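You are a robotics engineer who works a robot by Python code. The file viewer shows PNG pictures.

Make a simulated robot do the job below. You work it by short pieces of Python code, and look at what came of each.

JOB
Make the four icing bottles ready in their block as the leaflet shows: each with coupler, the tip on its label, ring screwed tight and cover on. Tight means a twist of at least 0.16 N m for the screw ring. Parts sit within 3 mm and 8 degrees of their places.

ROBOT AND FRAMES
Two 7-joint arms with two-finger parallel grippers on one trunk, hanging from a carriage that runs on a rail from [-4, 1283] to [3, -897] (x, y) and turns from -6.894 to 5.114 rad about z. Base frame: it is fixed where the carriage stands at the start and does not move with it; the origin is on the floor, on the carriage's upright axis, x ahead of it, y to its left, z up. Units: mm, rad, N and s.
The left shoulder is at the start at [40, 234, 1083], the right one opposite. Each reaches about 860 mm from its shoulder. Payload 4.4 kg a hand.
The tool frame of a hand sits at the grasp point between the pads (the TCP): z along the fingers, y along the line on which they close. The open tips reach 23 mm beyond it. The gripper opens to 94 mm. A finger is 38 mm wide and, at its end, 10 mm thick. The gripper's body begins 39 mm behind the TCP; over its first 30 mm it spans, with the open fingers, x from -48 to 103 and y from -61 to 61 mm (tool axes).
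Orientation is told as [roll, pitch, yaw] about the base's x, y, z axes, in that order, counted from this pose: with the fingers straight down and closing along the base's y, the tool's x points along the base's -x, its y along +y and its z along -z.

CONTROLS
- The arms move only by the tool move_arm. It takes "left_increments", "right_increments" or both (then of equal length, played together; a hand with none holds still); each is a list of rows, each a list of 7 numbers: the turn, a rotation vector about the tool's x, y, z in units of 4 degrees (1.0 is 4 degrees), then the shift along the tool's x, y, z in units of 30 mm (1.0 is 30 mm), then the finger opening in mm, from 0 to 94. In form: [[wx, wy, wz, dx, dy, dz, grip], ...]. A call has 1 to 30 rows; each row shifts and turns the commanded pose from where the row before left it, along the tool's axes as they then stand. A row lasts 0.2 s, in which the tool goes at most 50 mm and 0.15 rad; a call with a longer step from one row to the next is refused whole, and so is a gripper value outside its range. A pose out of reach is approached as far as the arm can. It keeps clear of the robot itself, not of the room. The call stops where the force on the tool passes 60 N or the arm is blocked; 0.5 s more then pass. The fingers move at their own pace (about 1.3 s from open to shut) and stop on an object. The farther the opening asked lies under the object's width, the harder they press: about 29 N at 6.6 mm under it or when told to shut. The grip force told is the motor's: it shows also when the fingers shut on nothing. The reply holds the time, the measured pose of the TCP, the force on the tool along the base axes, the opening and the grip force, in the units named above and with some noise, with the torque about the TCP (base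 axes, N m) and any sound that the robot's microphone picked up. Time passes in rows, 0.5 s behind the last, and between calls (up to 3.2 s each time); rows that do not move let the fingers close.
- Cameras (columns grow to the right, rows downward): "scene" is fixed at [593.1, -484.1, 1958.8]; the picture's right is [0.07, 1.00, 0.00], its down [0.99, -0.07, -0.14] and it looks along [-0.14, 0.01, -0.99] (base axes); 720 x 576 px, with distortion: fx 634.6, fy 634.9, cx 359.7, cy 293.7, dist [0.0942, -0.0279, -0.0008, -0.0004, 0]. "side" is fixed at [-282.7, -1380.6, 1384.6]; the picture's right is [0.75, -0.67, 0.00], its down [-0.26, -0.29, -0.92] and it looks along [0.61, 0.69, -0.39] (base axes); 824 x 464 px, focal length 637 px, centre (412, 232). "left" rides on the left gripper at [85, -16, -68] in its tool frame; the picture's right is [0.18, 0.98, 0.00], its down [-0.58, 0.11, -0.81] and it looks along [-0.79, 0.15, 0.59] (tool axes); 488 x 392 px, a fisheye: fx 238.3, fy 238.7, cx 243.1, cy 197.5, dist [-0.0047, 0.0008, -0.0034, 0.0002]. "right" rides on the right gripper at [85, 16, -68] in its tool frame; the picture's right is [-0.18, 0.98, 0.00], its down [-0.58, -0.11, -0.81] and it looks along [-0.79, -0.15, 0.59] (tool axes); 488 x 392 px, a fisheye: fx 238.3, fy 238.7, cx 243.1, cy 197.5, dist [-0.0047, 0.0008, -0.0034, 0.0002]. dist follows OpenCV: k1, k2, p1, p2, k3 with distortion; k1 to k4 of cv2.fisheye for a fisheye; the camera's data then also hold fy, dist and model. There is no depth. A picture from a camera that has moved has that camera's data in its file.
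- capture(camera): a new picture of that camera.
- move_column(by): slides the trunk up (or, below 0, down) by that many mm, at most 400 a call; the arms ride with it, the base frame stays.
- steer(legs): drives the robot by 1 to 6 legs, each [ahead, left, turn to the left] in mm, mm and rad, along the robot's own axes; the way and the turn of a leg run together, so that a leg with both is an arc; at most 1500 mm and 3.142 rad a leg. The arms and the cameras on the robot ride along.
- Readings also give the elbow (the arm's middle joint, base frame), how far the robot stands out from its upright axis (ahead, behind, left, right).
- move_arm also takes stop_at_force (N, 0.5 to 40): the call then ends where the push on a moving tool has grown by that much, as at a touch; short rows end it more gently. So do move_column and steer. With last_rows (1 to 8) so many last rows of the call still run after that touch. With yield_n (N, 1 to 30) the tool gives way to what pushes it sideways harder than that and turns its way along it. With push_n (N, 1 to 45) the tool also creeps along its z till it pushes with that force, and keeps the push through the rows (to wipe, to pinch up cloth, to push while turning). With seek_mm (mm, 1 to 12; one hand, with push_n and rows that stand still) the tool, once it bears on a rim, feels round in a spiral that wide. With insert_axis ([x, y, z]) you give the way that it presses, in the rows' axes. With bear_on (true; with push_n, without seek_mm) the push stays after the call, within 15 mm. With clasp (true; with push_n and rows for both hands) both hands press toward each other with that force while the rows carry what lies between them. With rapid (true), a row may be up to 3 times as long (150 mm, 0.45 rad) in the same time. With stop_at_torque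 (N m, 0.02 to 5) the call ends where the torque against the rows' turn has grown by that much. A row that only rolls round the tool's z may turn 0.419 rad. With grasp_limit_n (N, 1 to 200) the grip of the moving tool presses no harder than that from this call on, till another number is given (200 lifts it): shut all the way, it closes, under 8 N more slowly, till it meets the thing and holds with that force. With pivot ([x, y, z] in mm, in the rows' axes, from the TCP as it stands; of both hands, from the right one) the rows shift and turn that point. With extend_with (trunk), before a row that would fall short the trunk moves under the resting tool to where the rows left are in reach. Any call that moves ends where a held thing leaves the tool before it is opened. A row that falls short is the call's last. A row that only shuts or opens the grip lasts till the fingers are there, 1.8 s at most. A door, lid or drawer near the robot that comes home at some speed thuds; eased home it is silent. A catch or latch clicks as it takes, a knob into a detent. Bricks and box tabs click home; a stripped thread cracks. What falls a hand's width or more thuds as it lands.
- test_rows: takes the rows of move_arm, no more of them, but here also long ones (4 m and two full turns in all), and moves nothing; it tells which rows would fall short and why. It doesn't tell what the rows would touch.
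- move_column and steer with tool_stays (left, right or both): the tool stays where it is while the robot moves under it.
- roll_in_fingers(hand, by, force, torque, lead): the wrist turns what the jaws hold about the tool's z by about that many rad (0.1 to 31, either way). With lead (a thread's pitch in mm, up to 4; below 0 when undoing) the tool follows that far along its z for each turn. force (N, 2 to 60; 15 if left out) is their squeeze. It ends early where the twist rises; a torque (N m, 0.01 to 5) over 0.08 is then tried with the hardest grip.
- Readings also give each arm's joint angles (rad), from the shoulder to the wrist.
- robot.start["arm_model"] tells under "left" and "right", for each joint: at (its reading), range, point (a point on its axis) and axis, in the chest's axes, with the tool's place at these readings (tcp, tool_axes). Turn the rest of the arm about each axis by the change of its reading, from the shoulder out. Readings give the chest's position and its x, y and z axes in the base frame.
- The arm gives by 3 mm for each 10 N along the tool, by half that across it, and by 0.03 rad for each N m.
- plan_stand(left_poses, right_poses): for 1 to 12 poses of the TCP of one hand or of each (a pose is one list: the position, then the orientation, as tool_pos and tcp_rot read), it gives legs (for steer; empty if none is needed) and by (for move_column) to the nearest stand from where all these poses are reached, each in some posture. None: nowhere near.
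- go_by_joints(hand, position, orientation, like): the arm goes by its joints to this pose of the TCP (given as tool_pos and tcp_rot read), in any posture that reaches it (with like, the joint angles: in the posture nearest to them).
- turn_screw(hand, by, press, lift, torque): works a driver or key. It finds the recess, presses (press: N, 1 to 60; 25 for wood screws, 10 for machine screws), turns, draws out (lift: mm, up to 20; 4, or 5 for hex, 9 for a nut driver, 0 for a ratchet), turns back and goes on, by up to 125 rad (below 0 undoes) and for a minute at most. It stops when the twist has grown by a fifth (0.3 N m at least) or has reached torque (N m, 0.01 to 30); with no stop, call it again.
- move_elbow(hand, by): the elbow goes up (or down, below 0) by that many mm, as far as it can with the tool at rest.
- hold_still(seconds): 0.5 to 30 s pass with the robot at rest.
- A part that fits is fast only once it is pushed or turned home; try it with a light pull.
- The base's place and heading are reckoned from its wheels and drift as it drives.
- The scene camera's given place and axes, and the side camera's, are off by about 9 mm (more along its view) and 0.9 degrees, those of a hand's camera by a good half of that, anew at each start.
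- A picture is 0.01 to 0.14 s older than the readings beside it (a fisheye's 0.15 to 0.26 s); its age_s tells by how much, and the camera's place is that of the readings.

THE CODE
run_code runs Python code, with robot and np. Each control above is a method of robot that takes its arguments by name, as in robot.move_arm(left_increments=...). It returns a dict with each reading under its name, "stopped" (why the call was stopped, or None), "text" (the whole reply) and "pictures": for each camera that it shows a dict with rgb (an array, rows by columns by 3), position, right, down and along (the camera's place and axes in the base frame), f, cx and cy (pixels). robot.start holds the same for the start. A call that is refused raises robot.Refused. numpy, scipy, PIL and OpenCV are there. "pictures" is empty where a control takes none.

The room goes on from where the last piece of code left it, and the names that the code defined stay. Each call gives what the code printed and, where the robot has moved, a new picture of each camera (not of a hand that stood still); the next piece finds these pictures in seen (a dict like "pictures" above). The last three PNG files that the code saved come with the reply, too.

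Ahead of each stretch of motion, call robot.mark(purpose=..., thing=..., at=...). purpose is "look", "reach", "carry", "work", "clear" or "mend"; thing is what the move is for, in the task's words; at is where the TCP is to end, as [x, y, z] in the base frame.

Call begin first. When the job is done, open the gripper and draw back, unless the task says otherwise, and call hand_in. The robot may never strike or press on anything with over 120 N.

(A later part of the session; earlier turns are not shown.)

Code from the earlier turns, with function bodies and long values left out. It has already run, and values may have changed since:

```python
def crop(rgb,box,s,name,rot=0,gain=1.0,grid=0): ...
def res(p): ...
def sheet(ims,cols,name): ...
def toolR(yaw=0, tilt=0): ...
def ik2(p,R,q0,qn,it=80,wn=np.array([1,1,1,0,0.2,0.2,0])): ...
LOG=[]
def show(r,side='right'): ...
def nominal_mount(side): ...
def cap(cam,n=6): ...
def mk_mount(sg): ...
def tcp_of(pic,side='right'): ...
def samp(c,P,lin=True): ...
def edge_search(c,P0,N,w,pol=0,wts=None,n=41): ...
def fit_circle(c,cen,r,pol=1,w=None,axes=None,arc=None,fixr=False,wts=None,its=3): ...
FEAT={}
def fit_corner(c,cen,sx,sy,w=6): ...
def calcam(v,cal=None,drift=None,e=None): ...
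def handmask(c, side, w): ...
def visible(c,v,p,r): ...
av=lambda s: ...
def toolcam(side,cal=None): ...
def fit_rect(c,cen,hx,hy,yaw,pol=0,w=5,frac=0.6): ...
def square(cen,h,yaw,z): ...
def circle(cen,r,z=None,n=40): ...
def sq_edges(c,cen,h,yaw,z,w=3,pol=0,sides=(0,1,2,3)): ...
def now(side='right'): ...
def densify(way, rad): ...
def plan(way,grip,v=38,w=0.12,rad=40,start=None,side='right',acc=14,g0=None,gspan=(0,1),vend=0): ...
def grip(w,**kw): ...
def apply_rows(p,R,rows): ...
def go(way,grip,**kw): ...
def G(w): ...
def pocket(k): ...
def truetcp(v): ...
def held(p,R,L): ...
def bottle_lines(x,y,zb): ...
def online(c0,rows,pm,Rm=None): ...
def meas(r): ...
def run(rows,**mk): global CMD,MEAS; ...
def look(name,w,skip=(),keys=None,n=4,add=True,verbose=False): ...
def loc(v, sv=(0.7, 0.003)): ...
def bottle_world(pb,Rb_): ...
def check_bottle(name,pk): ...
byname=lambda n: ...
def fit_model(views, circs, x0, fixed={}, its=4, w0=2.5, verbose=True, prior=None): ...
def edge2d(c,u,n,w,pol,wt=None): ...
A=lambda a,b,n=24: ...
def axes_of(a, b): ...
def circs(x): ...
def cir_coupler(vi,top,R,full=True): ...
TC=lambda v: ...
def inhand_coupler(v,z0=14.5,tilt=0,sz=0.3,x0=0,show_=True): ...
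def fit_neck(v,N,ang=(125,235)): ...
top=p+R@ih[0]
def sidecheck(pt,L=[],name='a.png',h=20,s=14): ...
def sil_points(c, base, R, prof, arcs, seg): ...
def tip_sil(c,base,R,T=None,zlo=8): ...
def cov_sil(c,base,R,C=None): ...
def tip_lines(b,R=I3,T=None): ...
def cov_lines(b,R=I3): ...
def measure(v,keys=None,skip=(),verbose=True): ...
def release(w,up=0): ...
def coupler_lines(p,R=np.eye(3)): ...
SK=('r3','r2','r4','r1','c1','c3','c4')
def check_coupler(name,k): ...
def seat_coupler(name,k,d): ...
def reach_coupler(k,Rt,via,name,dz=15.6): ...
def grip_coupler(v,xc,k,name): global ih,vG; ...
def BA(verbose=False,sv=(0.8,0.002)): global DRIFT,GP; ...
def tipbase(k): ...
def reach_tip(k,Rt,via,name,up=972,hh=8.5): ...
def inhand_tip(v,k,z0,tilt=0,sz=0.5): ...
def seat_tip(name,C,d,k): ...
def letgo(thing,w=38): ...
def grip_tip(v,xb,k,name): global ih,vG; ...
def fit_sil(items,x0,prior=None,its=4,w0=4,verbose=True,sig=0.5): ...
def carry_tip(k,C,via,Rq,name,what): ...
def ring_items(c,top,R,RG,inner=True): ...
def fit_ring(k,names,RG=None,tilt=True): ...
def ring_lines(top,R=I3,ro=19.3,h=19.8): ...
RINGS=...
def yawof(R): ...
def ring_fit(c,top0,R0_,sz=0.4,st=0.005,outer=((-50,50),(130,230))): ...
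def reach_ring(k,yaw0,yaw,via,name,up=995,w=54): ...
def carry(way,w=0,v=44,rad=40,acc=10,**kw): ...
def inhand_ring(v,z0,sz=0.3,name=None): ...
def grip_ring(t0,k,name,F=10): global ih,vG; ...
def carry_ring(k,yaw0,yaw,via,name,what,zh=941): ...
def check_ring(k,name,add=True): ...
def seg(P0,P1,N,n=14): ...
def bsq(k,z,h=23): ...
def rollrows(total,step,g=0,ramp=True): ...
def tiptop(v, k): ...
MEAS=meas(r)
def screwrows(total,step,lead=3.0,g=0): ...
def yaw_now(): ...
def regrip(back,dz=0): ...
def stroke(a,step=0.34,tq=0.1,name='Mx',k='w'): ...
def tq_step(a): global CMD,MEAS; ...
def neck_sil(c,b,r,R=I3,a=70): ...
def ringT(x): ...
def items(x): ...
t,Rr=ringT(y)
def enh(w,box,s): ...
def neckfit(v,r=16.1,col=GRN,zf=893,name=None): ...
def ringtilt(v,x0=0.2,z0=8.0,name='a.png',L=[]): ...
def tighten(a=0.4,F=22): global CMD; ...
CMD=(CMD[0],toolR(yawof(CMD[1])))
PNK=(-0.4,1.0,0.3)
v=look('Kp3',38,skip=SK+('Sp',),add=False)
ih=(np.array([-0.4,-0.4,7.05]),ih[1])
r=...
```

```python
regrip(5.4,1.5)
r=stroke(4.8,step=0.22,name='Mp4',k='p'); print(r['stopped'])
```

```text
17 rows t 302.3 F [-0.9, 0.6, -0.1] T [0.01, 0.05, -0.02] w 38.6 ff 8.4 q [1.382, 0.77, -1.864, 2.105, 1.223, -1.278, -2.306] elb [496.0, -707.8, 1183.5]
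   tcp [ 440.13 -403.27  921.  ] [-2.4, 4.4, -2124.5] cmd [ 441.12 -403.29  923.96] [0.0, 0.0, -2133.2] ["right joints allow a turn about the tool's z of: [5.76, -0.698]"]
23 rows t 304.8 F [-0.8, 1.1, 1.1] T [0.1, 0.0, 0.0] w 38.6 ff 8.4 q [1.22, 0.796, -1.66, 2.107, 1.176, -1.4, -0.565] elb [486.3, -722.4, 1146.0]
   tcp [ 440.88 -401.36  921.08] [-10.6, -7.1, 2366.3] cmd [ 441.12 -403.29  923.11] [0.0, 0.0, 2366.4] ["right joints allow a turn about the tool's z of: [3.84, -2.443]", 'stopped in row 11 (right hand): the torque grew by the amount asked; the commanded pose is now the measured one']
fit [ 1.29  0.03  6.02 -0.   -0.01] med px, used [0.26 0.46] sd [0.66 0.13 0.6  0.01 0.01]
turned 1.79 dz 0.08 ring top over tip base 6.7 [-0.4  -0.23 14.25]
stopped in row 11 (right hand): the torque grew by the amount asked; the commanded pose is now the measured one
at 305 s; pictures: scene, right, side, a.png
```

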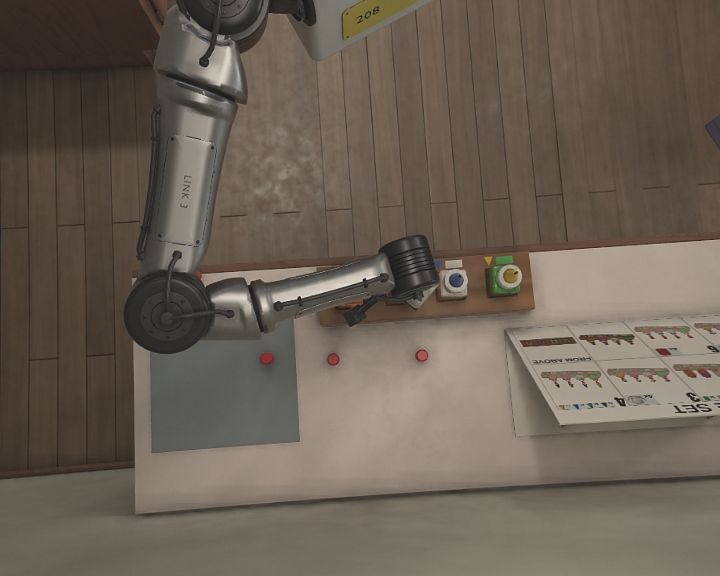

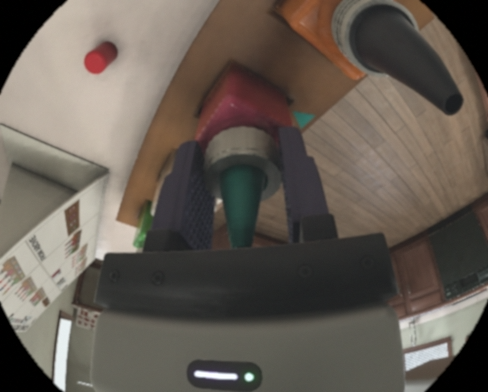

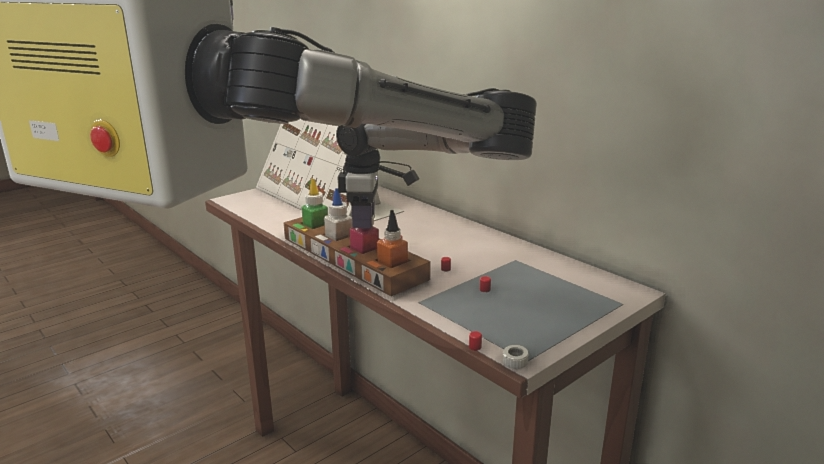

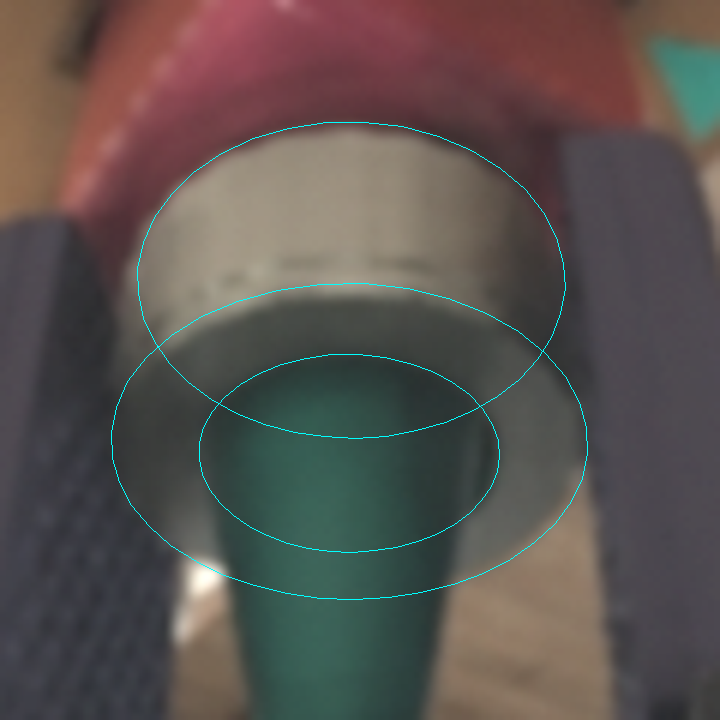

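```python
def tighten(a=0.4,F=18,T=0.25):
    global CMD
    CMD=(MEAS[0].copy(),toolR(yawof(MEAS[1])))
    n=int(round(a/0.04)); T0=min(LOG[-1]['right_torque'][2],0)
    r=run([G(0)]+[[0,0,float(a/n/np.radians(4)),0,0,0,0]]*n+[G(0)]*2,grasp_limit_n=F,stop_at_torque=T-T0)
    CMD=(CMD[0],toolR(yawof(MEAS[1])))
    return r
r=tighten(0.44)
if r['stopped']: tq_step(0.025)
```

```text
14 rows t 307.6 F [0.2, 2.8, -0.2] T [0.11, 0.04, 0.02] w 38.2 ff 16.6 q [1.169, 0.798, -1.599, 2.107, 1.161, -1.436, -0.147] elb [480.3, -728.4, 1135.1]
   tcp [ 441.28 -401.02  921.01] [-7.9, -11.4, 1933.4] cmd [ 440.88 -401.36  921.08] [0.0, 0.0, 1926.3] ["right joints allow a turn about the tool's z of: [3.491, -2.967]"]
at 308 s; pictures: scene, right, side
```

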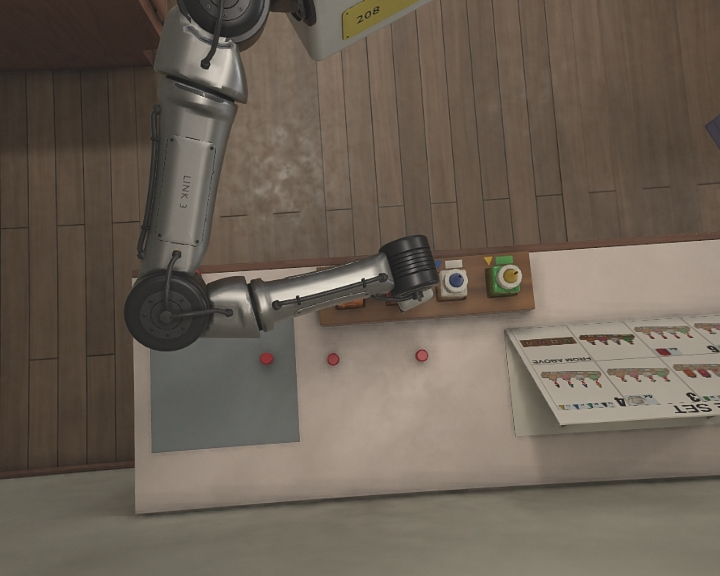

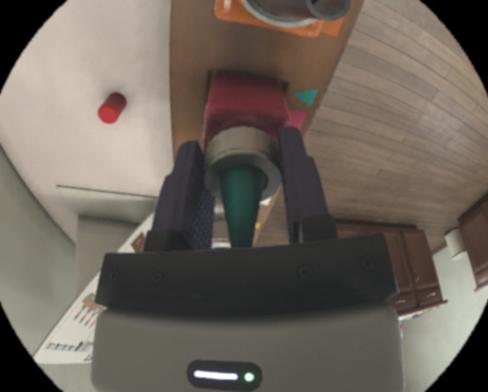

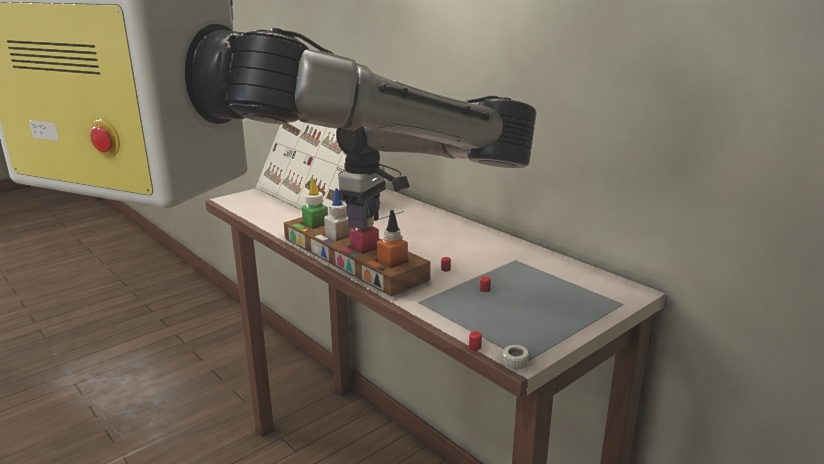

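```python
print([l for r_ in LOG[-3:] for l in r_['text'].split('\n') if not l.startswith(('left','right','clock','trunk','robot x','stands','chest'))])
rows=screwrows(2.4,0.12)
# ease the 1 mm sideways load during the first rows
for i in range(3):
    Ri=apply_rows(*CMD,rows[:i])[1]; d=Ri.T@np.array([-0.1,-0.35,0])/30
    rows[i][3]+=float(d[0]); rows[i][4]+=float(d[1])
y0=yawof(MEAS[1])
r=run(rows+[G(0)],grasp_limit_n=15,stop_at_torque=0.18); print('turned',(y0-yawof(MEAS[1]))%6.283)
v=look('Mp5',38,skip=SK+('Sp',),add=False); t=inhand_ring(v,6.5,sz=1.0,name='a.png')
```

```text
['stopped in row 11 (right hand): the torque grew by the amount asked; the commanded pose is now the measured one']
22 rows t 310.2 F [0.0, 2.5, 1.1] T [0.01, 0.07, -0.14] w 38.2 ff 17.0 q [1.072, 0.799, -1.477, 2.107, 1.134, -1.504, 0.895] elb [469.7, -730.7, 1114.3]
   tcp [ 441.37 -402.61  919.99] [11.3, -11.7, 856.1] cmd [ 440.58 -402.41  920.57] [0.0, 0.0, 856.4] ["right joints allow a turn about the tool's z of: [2.443, -4.014]", 'stopped in row 11 (right hand): the torque grew by the amount asked; the commanded pose is now the measured one']
turned 1.0772908359565156
fit [ 1.06 -0.03  6.24 -0.   -0.01] med px, used [0.14 0.3 ] sd [0.82 0.24 0.75 0.01 0.01]
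at 310 s; pictures: scene, right, side, a.png
```

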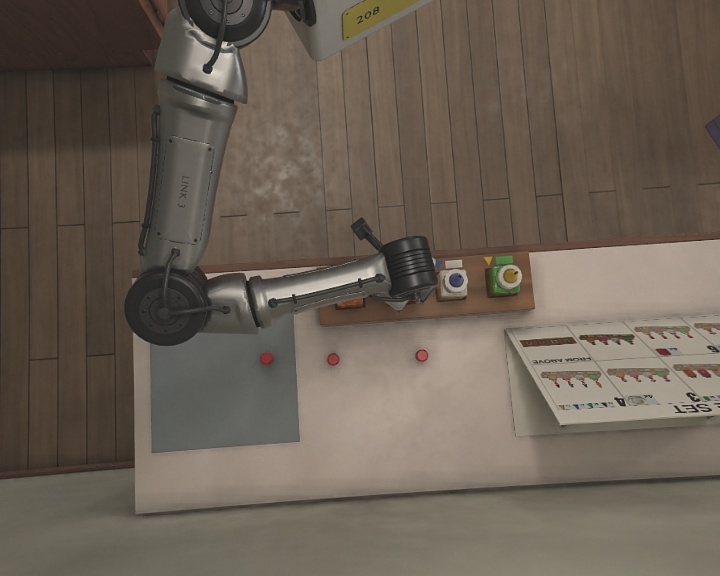

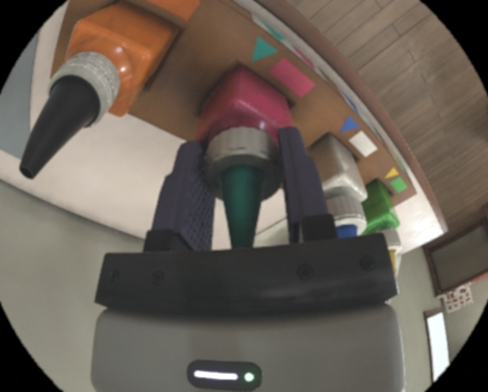

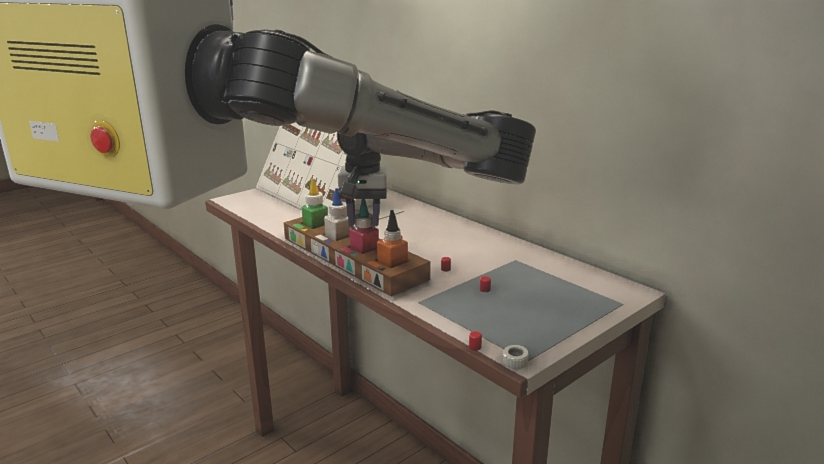

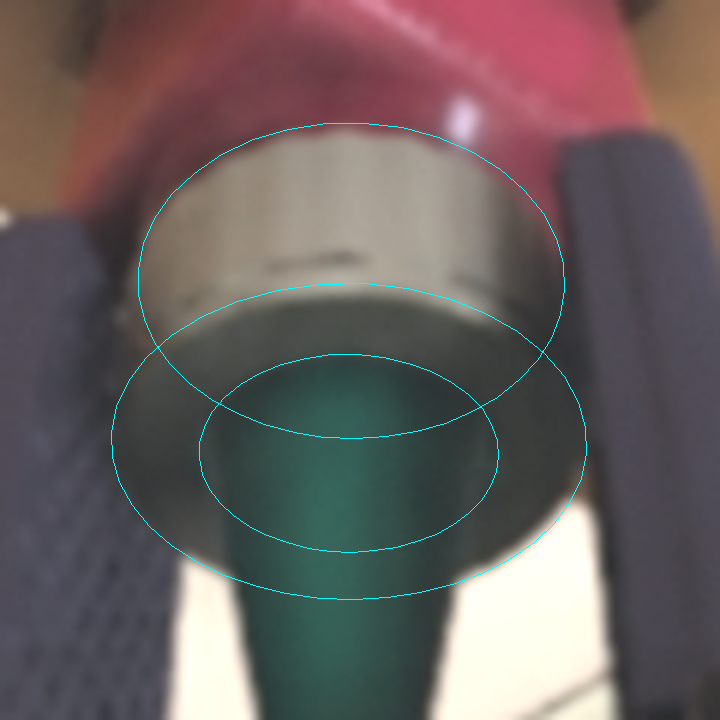

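```python
CMD=(CMD[0],toolR(yawof(MEAS[1])))
T=tq_step(0.06)
for i in range(5):
    if T>=0.22: break
    T=tq_step(0.05 if T<0.08 else 0.03)
```

```text
yaw 0.814 T [-0.01, -0.05, 0.15] F [1.8, 0.4, 0.3] ff 16.3 []
yaw 0.782 T [-0.08, 0.0, 0.23] F [-0.2, 0.5, -0.2] ff 16.4 []
at 312 s; pictures: scene, right, side
```

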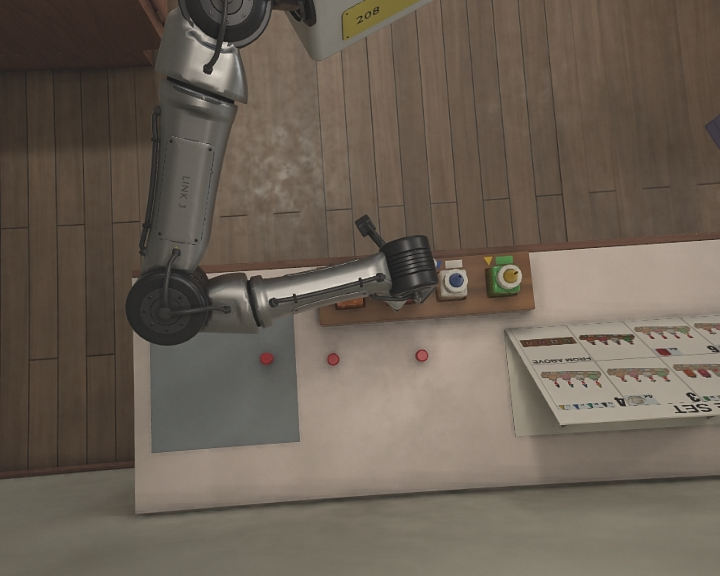

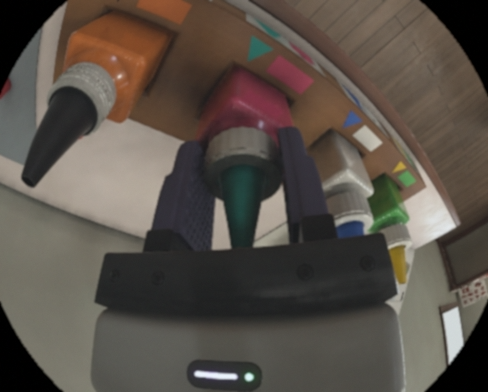

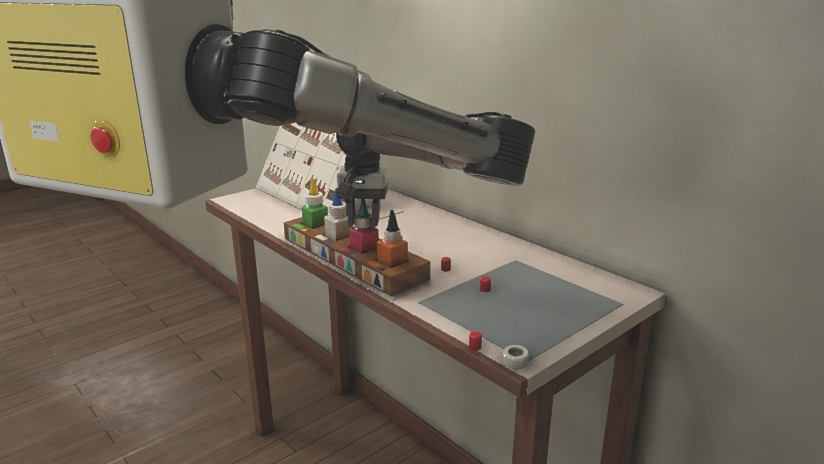

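```python
T=tq_step(0.025)
assert T>0.2
letgo('screw ring on the pink bottle',50)
FEAT.pop('Sp',None)
CMD=(CMD[0],toolR(yawof(CMD[1])))
top,Rr=RINGS['r1']
for yw in (1.2,1.6,2.0):
    rows=plan([(np.array([*CMD[0][:2],998]),CMD[1]),(np.array([440,-560,995]),toolR(1.1)),(top+Rr[:,2]*53,Rr@toolR(yw)),(top+Rr[:,2]*7.6,Rr@toolR(yw))],54,start=CMD,v=44,rad=[25,70,25],acc=10,w=0.14)
    print(yw,len(rows),robot.test_rows(right_increments=rows)['text'][:200])
```

```text
yaw 0.754 T [0.05, 0.02, 0.2] F [1.4, 1.9, 0.2] ff 16.9 []
Traceback (most recent call last):
  File "code122", line 2, in <module>
    assert T>0.2
           ^^^^^
AssertionError
at 313 s; pictures: scene, side
```

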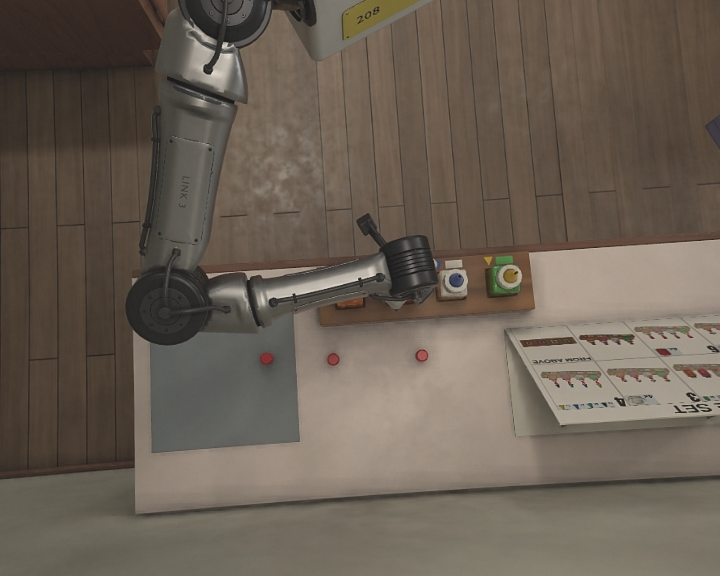

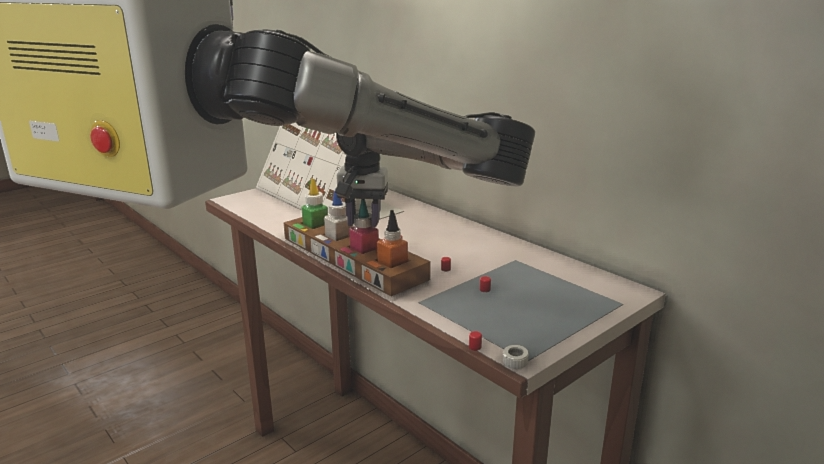

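```python
vN=look('Mp6',38,skip=SK+('Sp',),add=False,n=8)
box=(195,95,290,200)
sheet([crop(v['rgb'],box,7,None,gain=1.6,grid=10),crop(vN['rgb'],box,7,None,gain=1.6,grid=10),enh(v,box,7),enh(vN,box,7)],2,'a.png')
print(LOG[-1]['right_grip_width'],[ (r_['right_grip_width'],r_['right_finger_force']) for r_ in LOG[-5:]])
```

```text
38.2 [(38.2, 16.6), (38.2, 17.0), (38.2, 16.3), (38.2, 16.4), (38.2, 16.9)]
at 313 s; pictures: a.png
```

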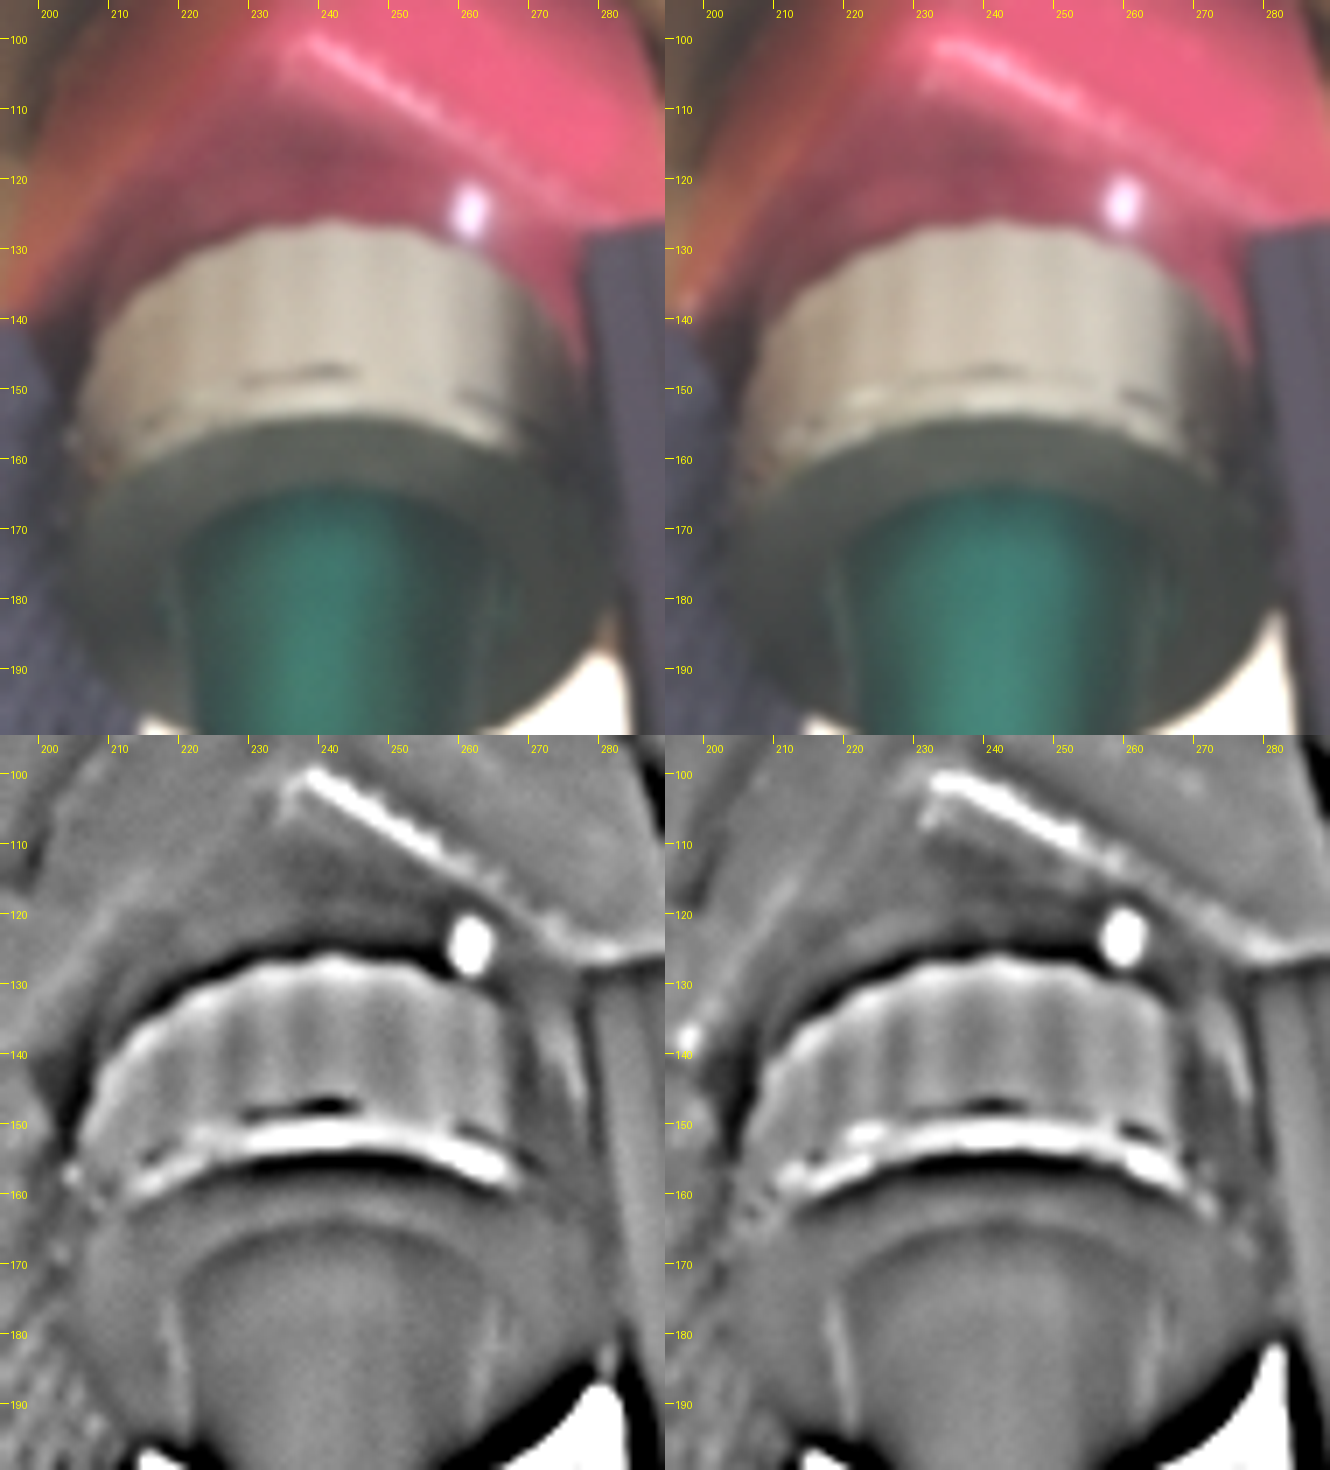

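```python
for i in range(3):
    T=tq_step(0.06)
    if T>=0.26: break
vN2=look('Mp7',38,skip=SK+('Sp',),add=False,n=8)
sheet([enh(vN,box,7),enh(vN2,box,7)],2,'a.png'); print(LOG[-1]['right_grip_width'])
```

```text
yaw 0.698 T [-0.03, 0.01, 0.2] F [-0.3, 1.1, 0.3] ff 17.0 []
yaw 0.639 T [0.04, 0.02, 0.23] F [0.5, 1.8, 0.0] ff 16.5 []
yaw 0.578 T [-0.01, -0.02, 0.2] F [0.7, 2.1, 0.3] ff 15.7 []
38.2
at 316 s; pictures: scene, right, side, a.png
```

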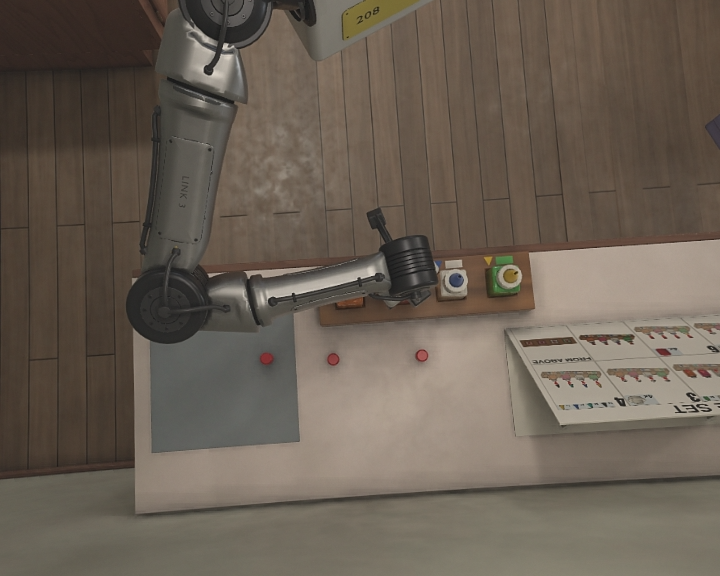

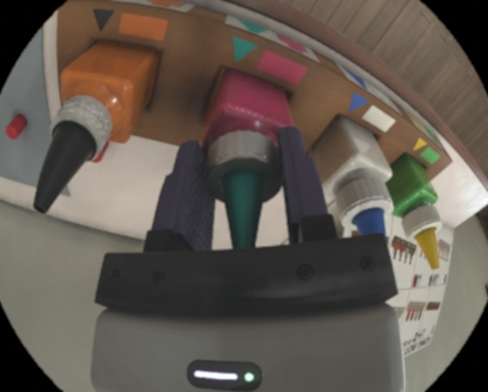

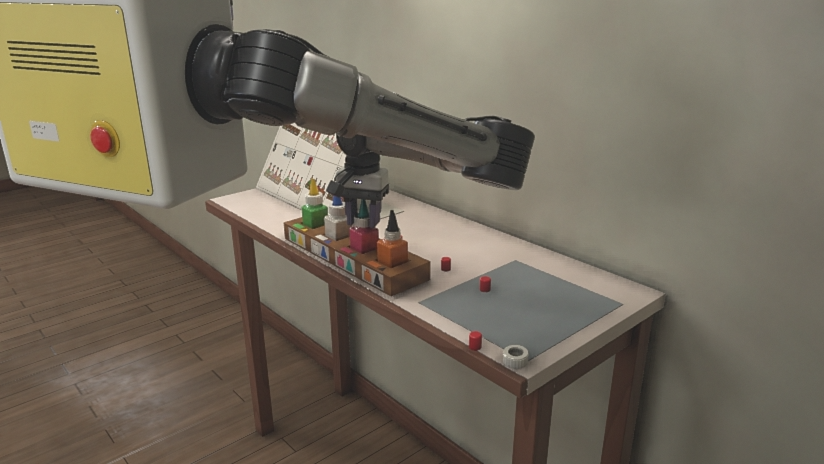

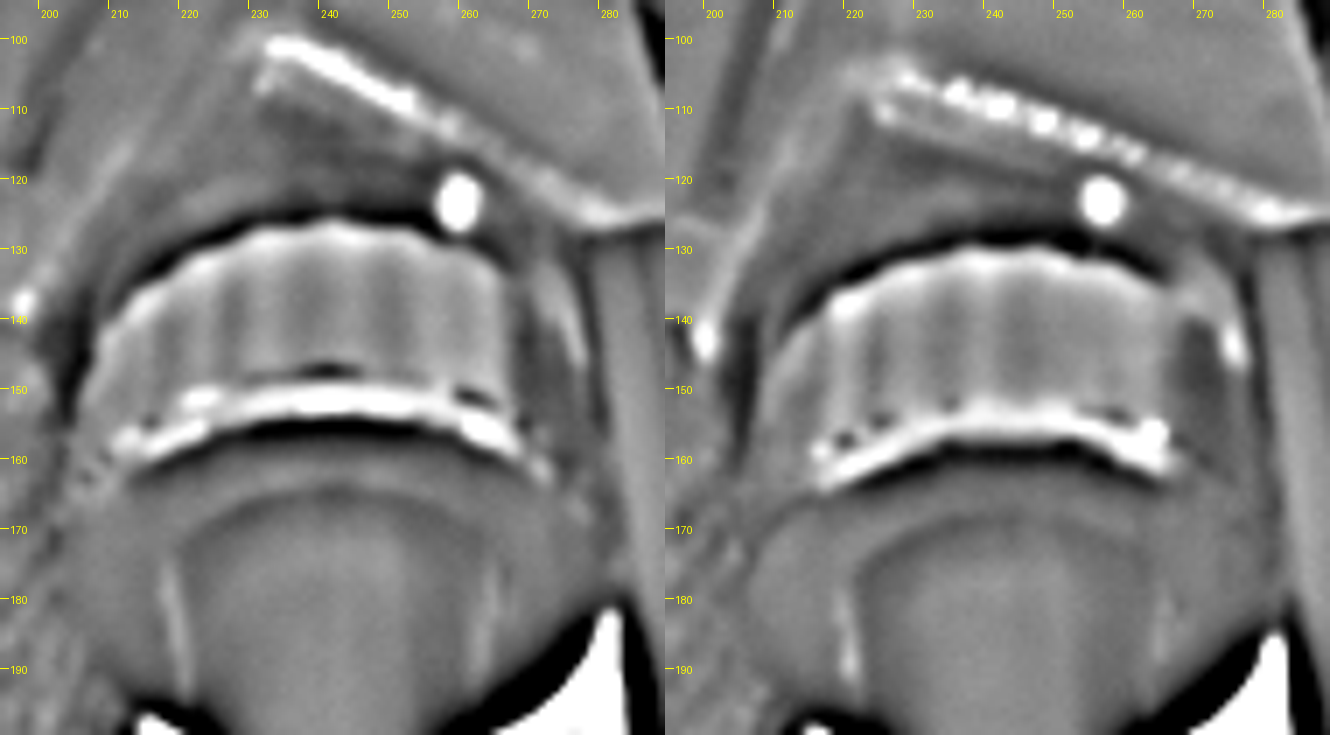

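```python
CMD=(CMD[0],toolR(yawof(MEAS[1])))
r=run([G(0)]+[[0,0,float(0.04/np.radians(4)),0,0,0,0]]*2+[G(0)]*2,grasp_limit_n=27)
```

```text
5 rows t 316.7 F [-0.1, 1.2, 0.6] T [-0.02, 0.0, 0.18] w 37.6 ff 27.0 q [1.025, 0.792, -1.424, 2.108, 1.115, -1.538, 1.243] elb [468.1, -727.5, 1101.2]
   tcp [ 440.51 -402.32  920.16] [10.4, -8.7, 496.6] cmd [ 440.58 -402.41  920.57] [0.0, 0.0, 497.9] ["right joints allow a turn about the tool's z of: [2.094, -4.363]"]
at 317 s; pictures: scene, right, side
```

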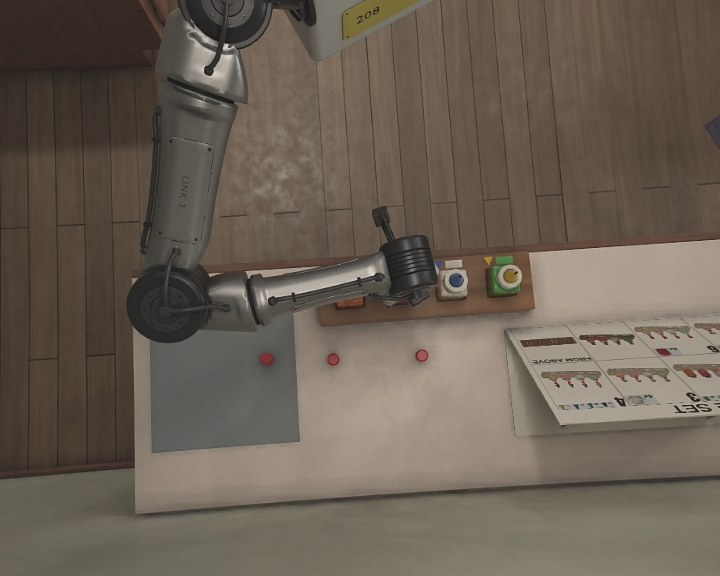

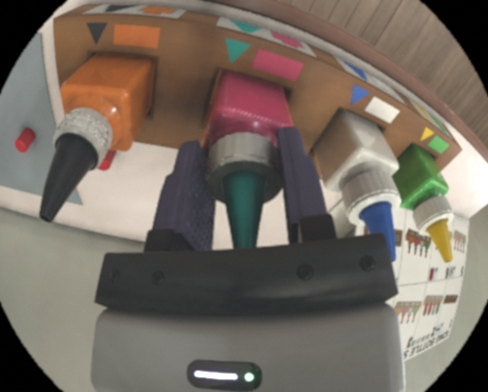

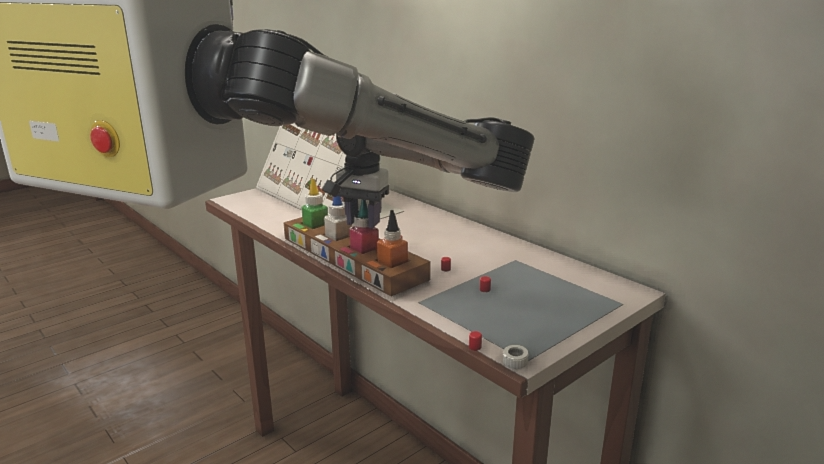

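```python
vN3=look('Mp8',38,skip=SK+('Sp',),add=False,n=8)
sheet([crop(w['rgb'],box,6,None,gain=1.6,grid=10) for w in (vN,vN2,vN3)]+[enh(w,box,6) for w in (vN,vN2,vN3)],3,'a.png')
print(LOG[-1]['text'])
```

```text
clock: 316.7
left_tool_pos: [323.8, -20.0, 1280.1]
left_tcp_rot: [0.002, -0.001, 0.449]
left_force: [-0.6, -0.2, -0.5]
left_mean force: [-0.4, 0.3, -0.21]
left_torque: [0.0, 0.01, 0.03]
left_grip_width: 93.9
left_finger_force: 0.0
left_joint angles: [1.957, 0.824, -1.506, 1.866, 1.932, -1.82, 1.098]
left_elbow: [58.1, 146.6, 1352.6]
right_tool_pos: [440.5, -402.9, 919.8]
right_tcp_rot: [0.01, -0.007, 0.496]
right_force: [-0.1, 1.2, 0.6]
right_mean force: [0.04, 1.73, -0.04]
right_torque: [-0.02, 0.0, 0.18]
right_grip_width: 37.6
right_finger_force: 27.0
right_joint angles: [1.025, 0.792, -1.424, 2.108, 1.115, -1.538, 1.243]
right_elbow: [468.1, -727.5, 1101.2]
right joints allow a turn about the tool's z of: [2.094, -4.363]
trunk travel left (down, up): [-464.0, 306.0]
robot x, y, heading: [3.9, -420.7, 0.444]
stands out: [517.0, 94.0, 559.0, 549.0]
chest position: [1.5, -422.2, 1246.0]
chest axes: [[0.9017, 0.4323, 0.0001], [-0.4323, 0.9017, 0.0002], [0.0, -0.0002, 1.0]]
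at 317 s; pictures: a.png
```

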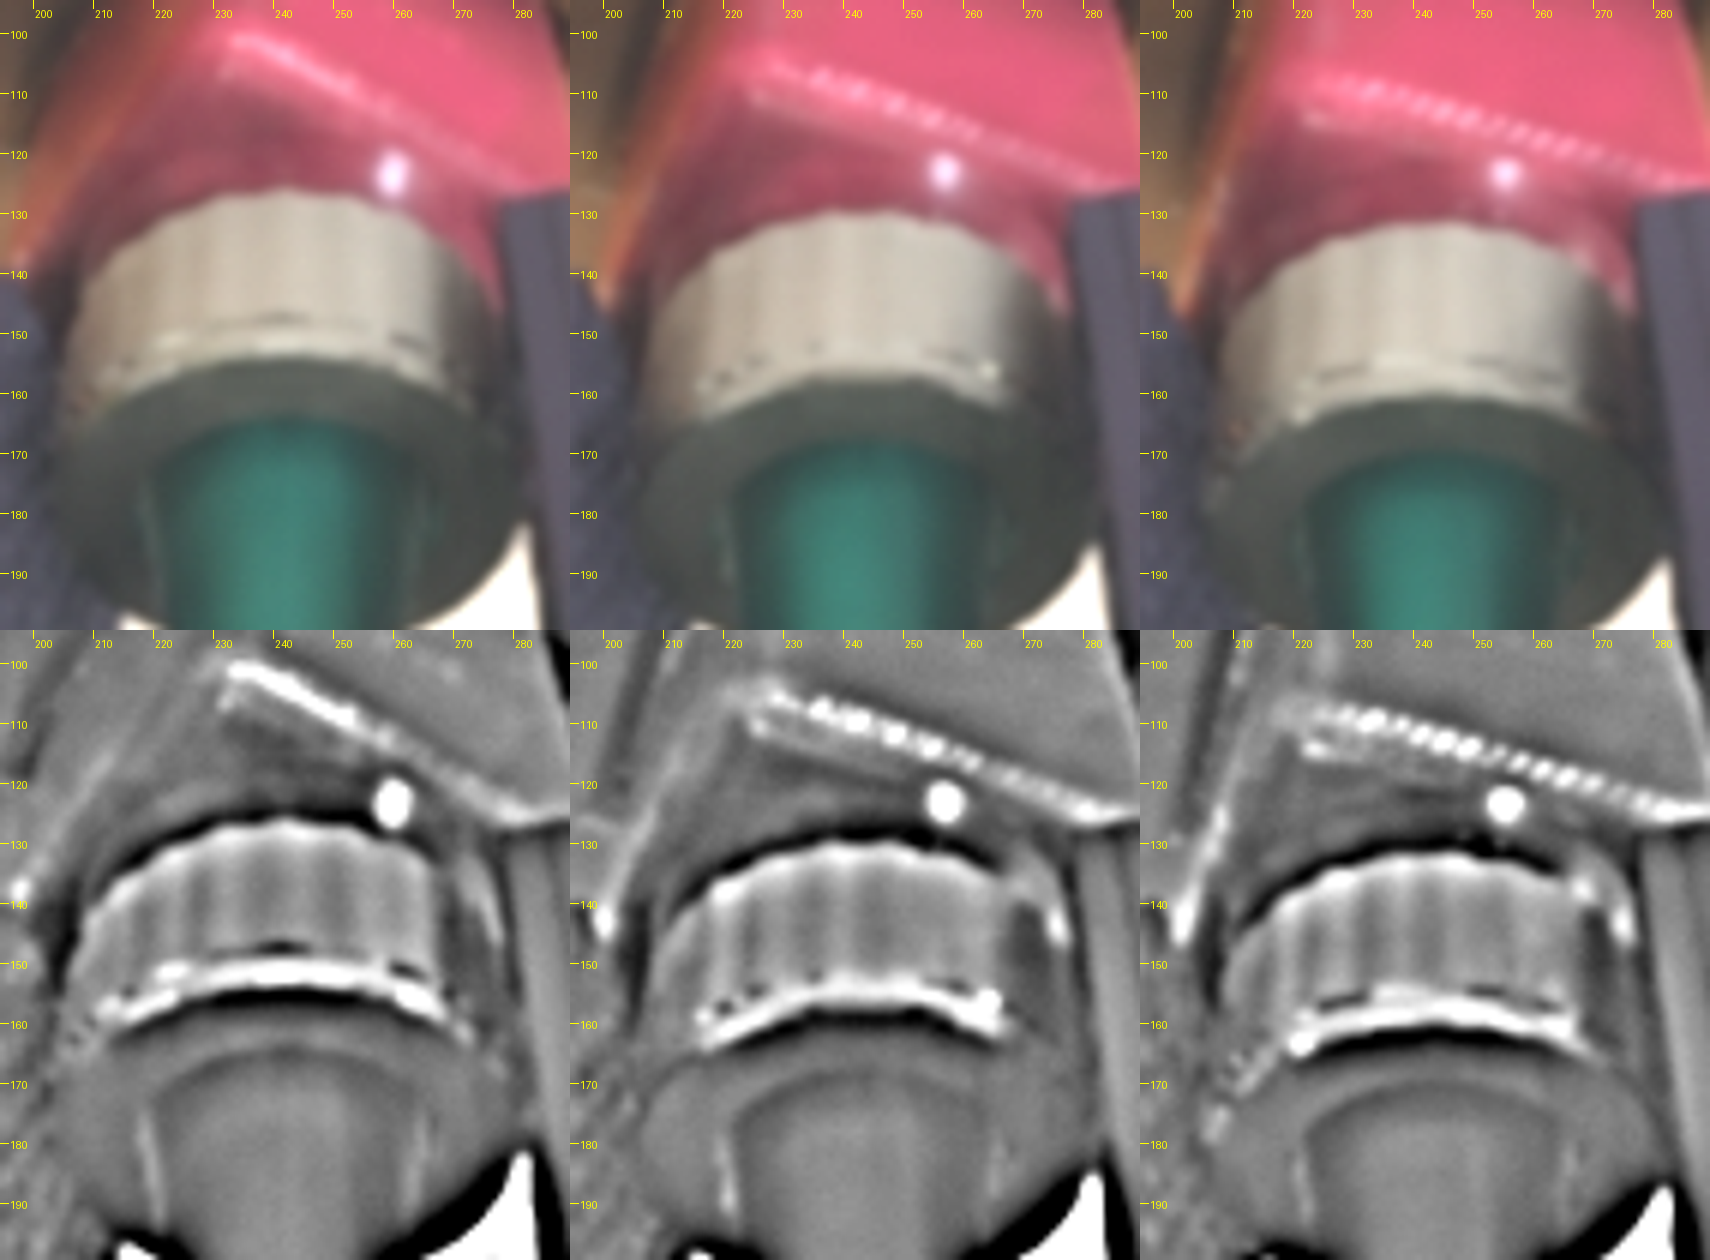

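```python
letgo('screw ring on the pink bottle',52)
FEAT.pop('Sp',None)
CMD=(CMD[0],toolR(yawof(CMD[1])))
top,Rr=RINGS['r1']
for yw in (1.2,1.6,2.0):
    rows=plan([(np.array([*CMD[0][:2],998]),CMD[1]),(np.array([440,-560,995]),toolR(1.0)),(top+Rr[:,2]*53,Rr@toolR(yw)),(top+Rr[:,2]*7.6,Rr@toolR(yw))],54,start=CMD,v=44,rad=[25,70,25],acc=10,w=0.14)
    print(yw,len(rows),robot.test_rows(right_increments=rows)['text'][:200])
```

```text
1 rows t 317.5 F [0.0, 0.6, 0.2] T [0.02, 0.01, 0.02] w 52.3 ff 0.0 q [1.025, 0.794, -1.422, 2.11, 1.114, -1.538, 1.25] elb [467.6, -731.9, 1101.4]
   tcp [ 439.58 -403.74  919.95] [10.3, -9.5, 488.6] cmd [ 440.58 -402.41  920.57] [0.0, 0.0, 497.9] ["right joints allow a turn about the tool's z of: [2.094, -4.363]"]
1.2 18 every row is in reach
1.6 18 every row is in reach
2.0 19 every row is in reach
at 318 s; pictures: scene, right, side
```

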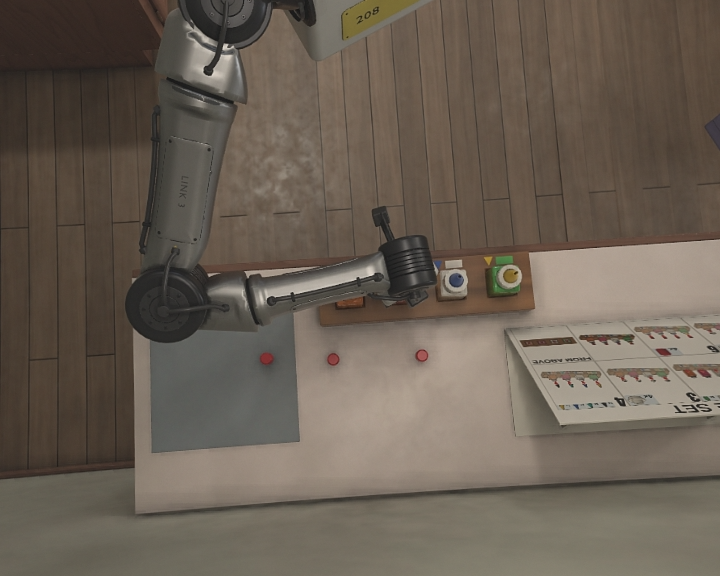

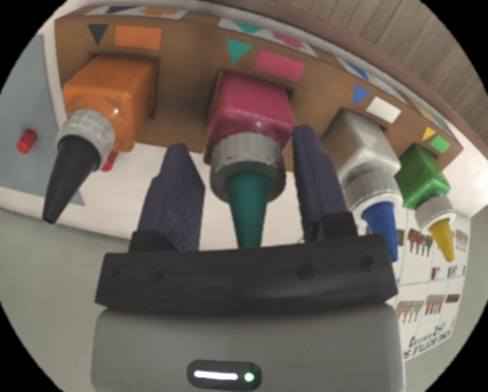

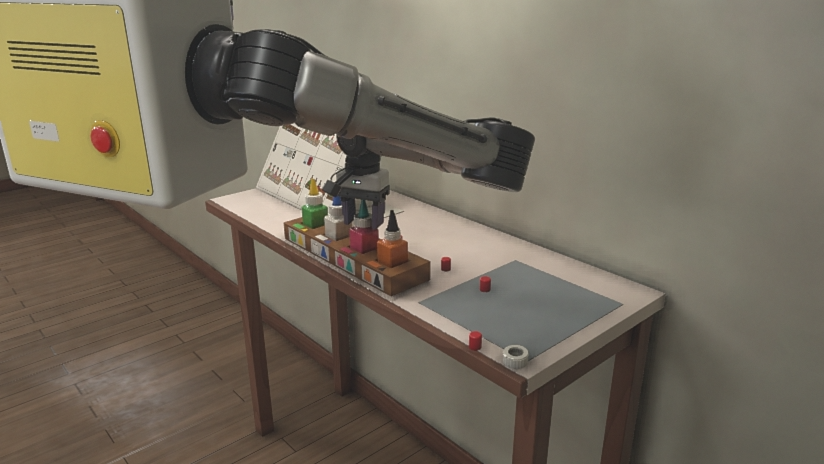

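```python
v,xr=reach_ring('r1',yawof(CMD[1]),1.9,[(436,-570,995)],'R1',up=998)
```

```text
19 rows t 321.5 F [-0.6, 2.2, 14.0] T [-0.24, 0.47, -0.05] w 54.4 ff 0.1 q [0.635, 1.723, -1.733, 2.002, 0.99, -0.517, -0.829] elb [284.7, -963.1, 1271.4]
   tcp [ 399.03 -841.34  824.64] [-49.7, 2.3, 1892.3] cmd [ 402.92 -843.34  826.59] [-54.6, 13.4, 1899.6] ["right joints allow a turn about the tool's z of: [4.014, -2.269]"]
   loc [] e [0. 0. 0.] [0. 0. 0.] tcp [ 399.03 -841.34  824.64] [ -49.7     2.28 1892.31]
fit [ 402.4  -841.14  819.01   -0.      0.  ] med px, used [0.23 0.92] sd [0.1  0.36 0.29 0.   0.  ]
ring [ 403.35 -843.    819.  ] seen [ 402.4  -841.14  819.01] in tool [ 0.86 -2.98  5.79]
at 321 s; pictures: scene, right, side, a.png
```

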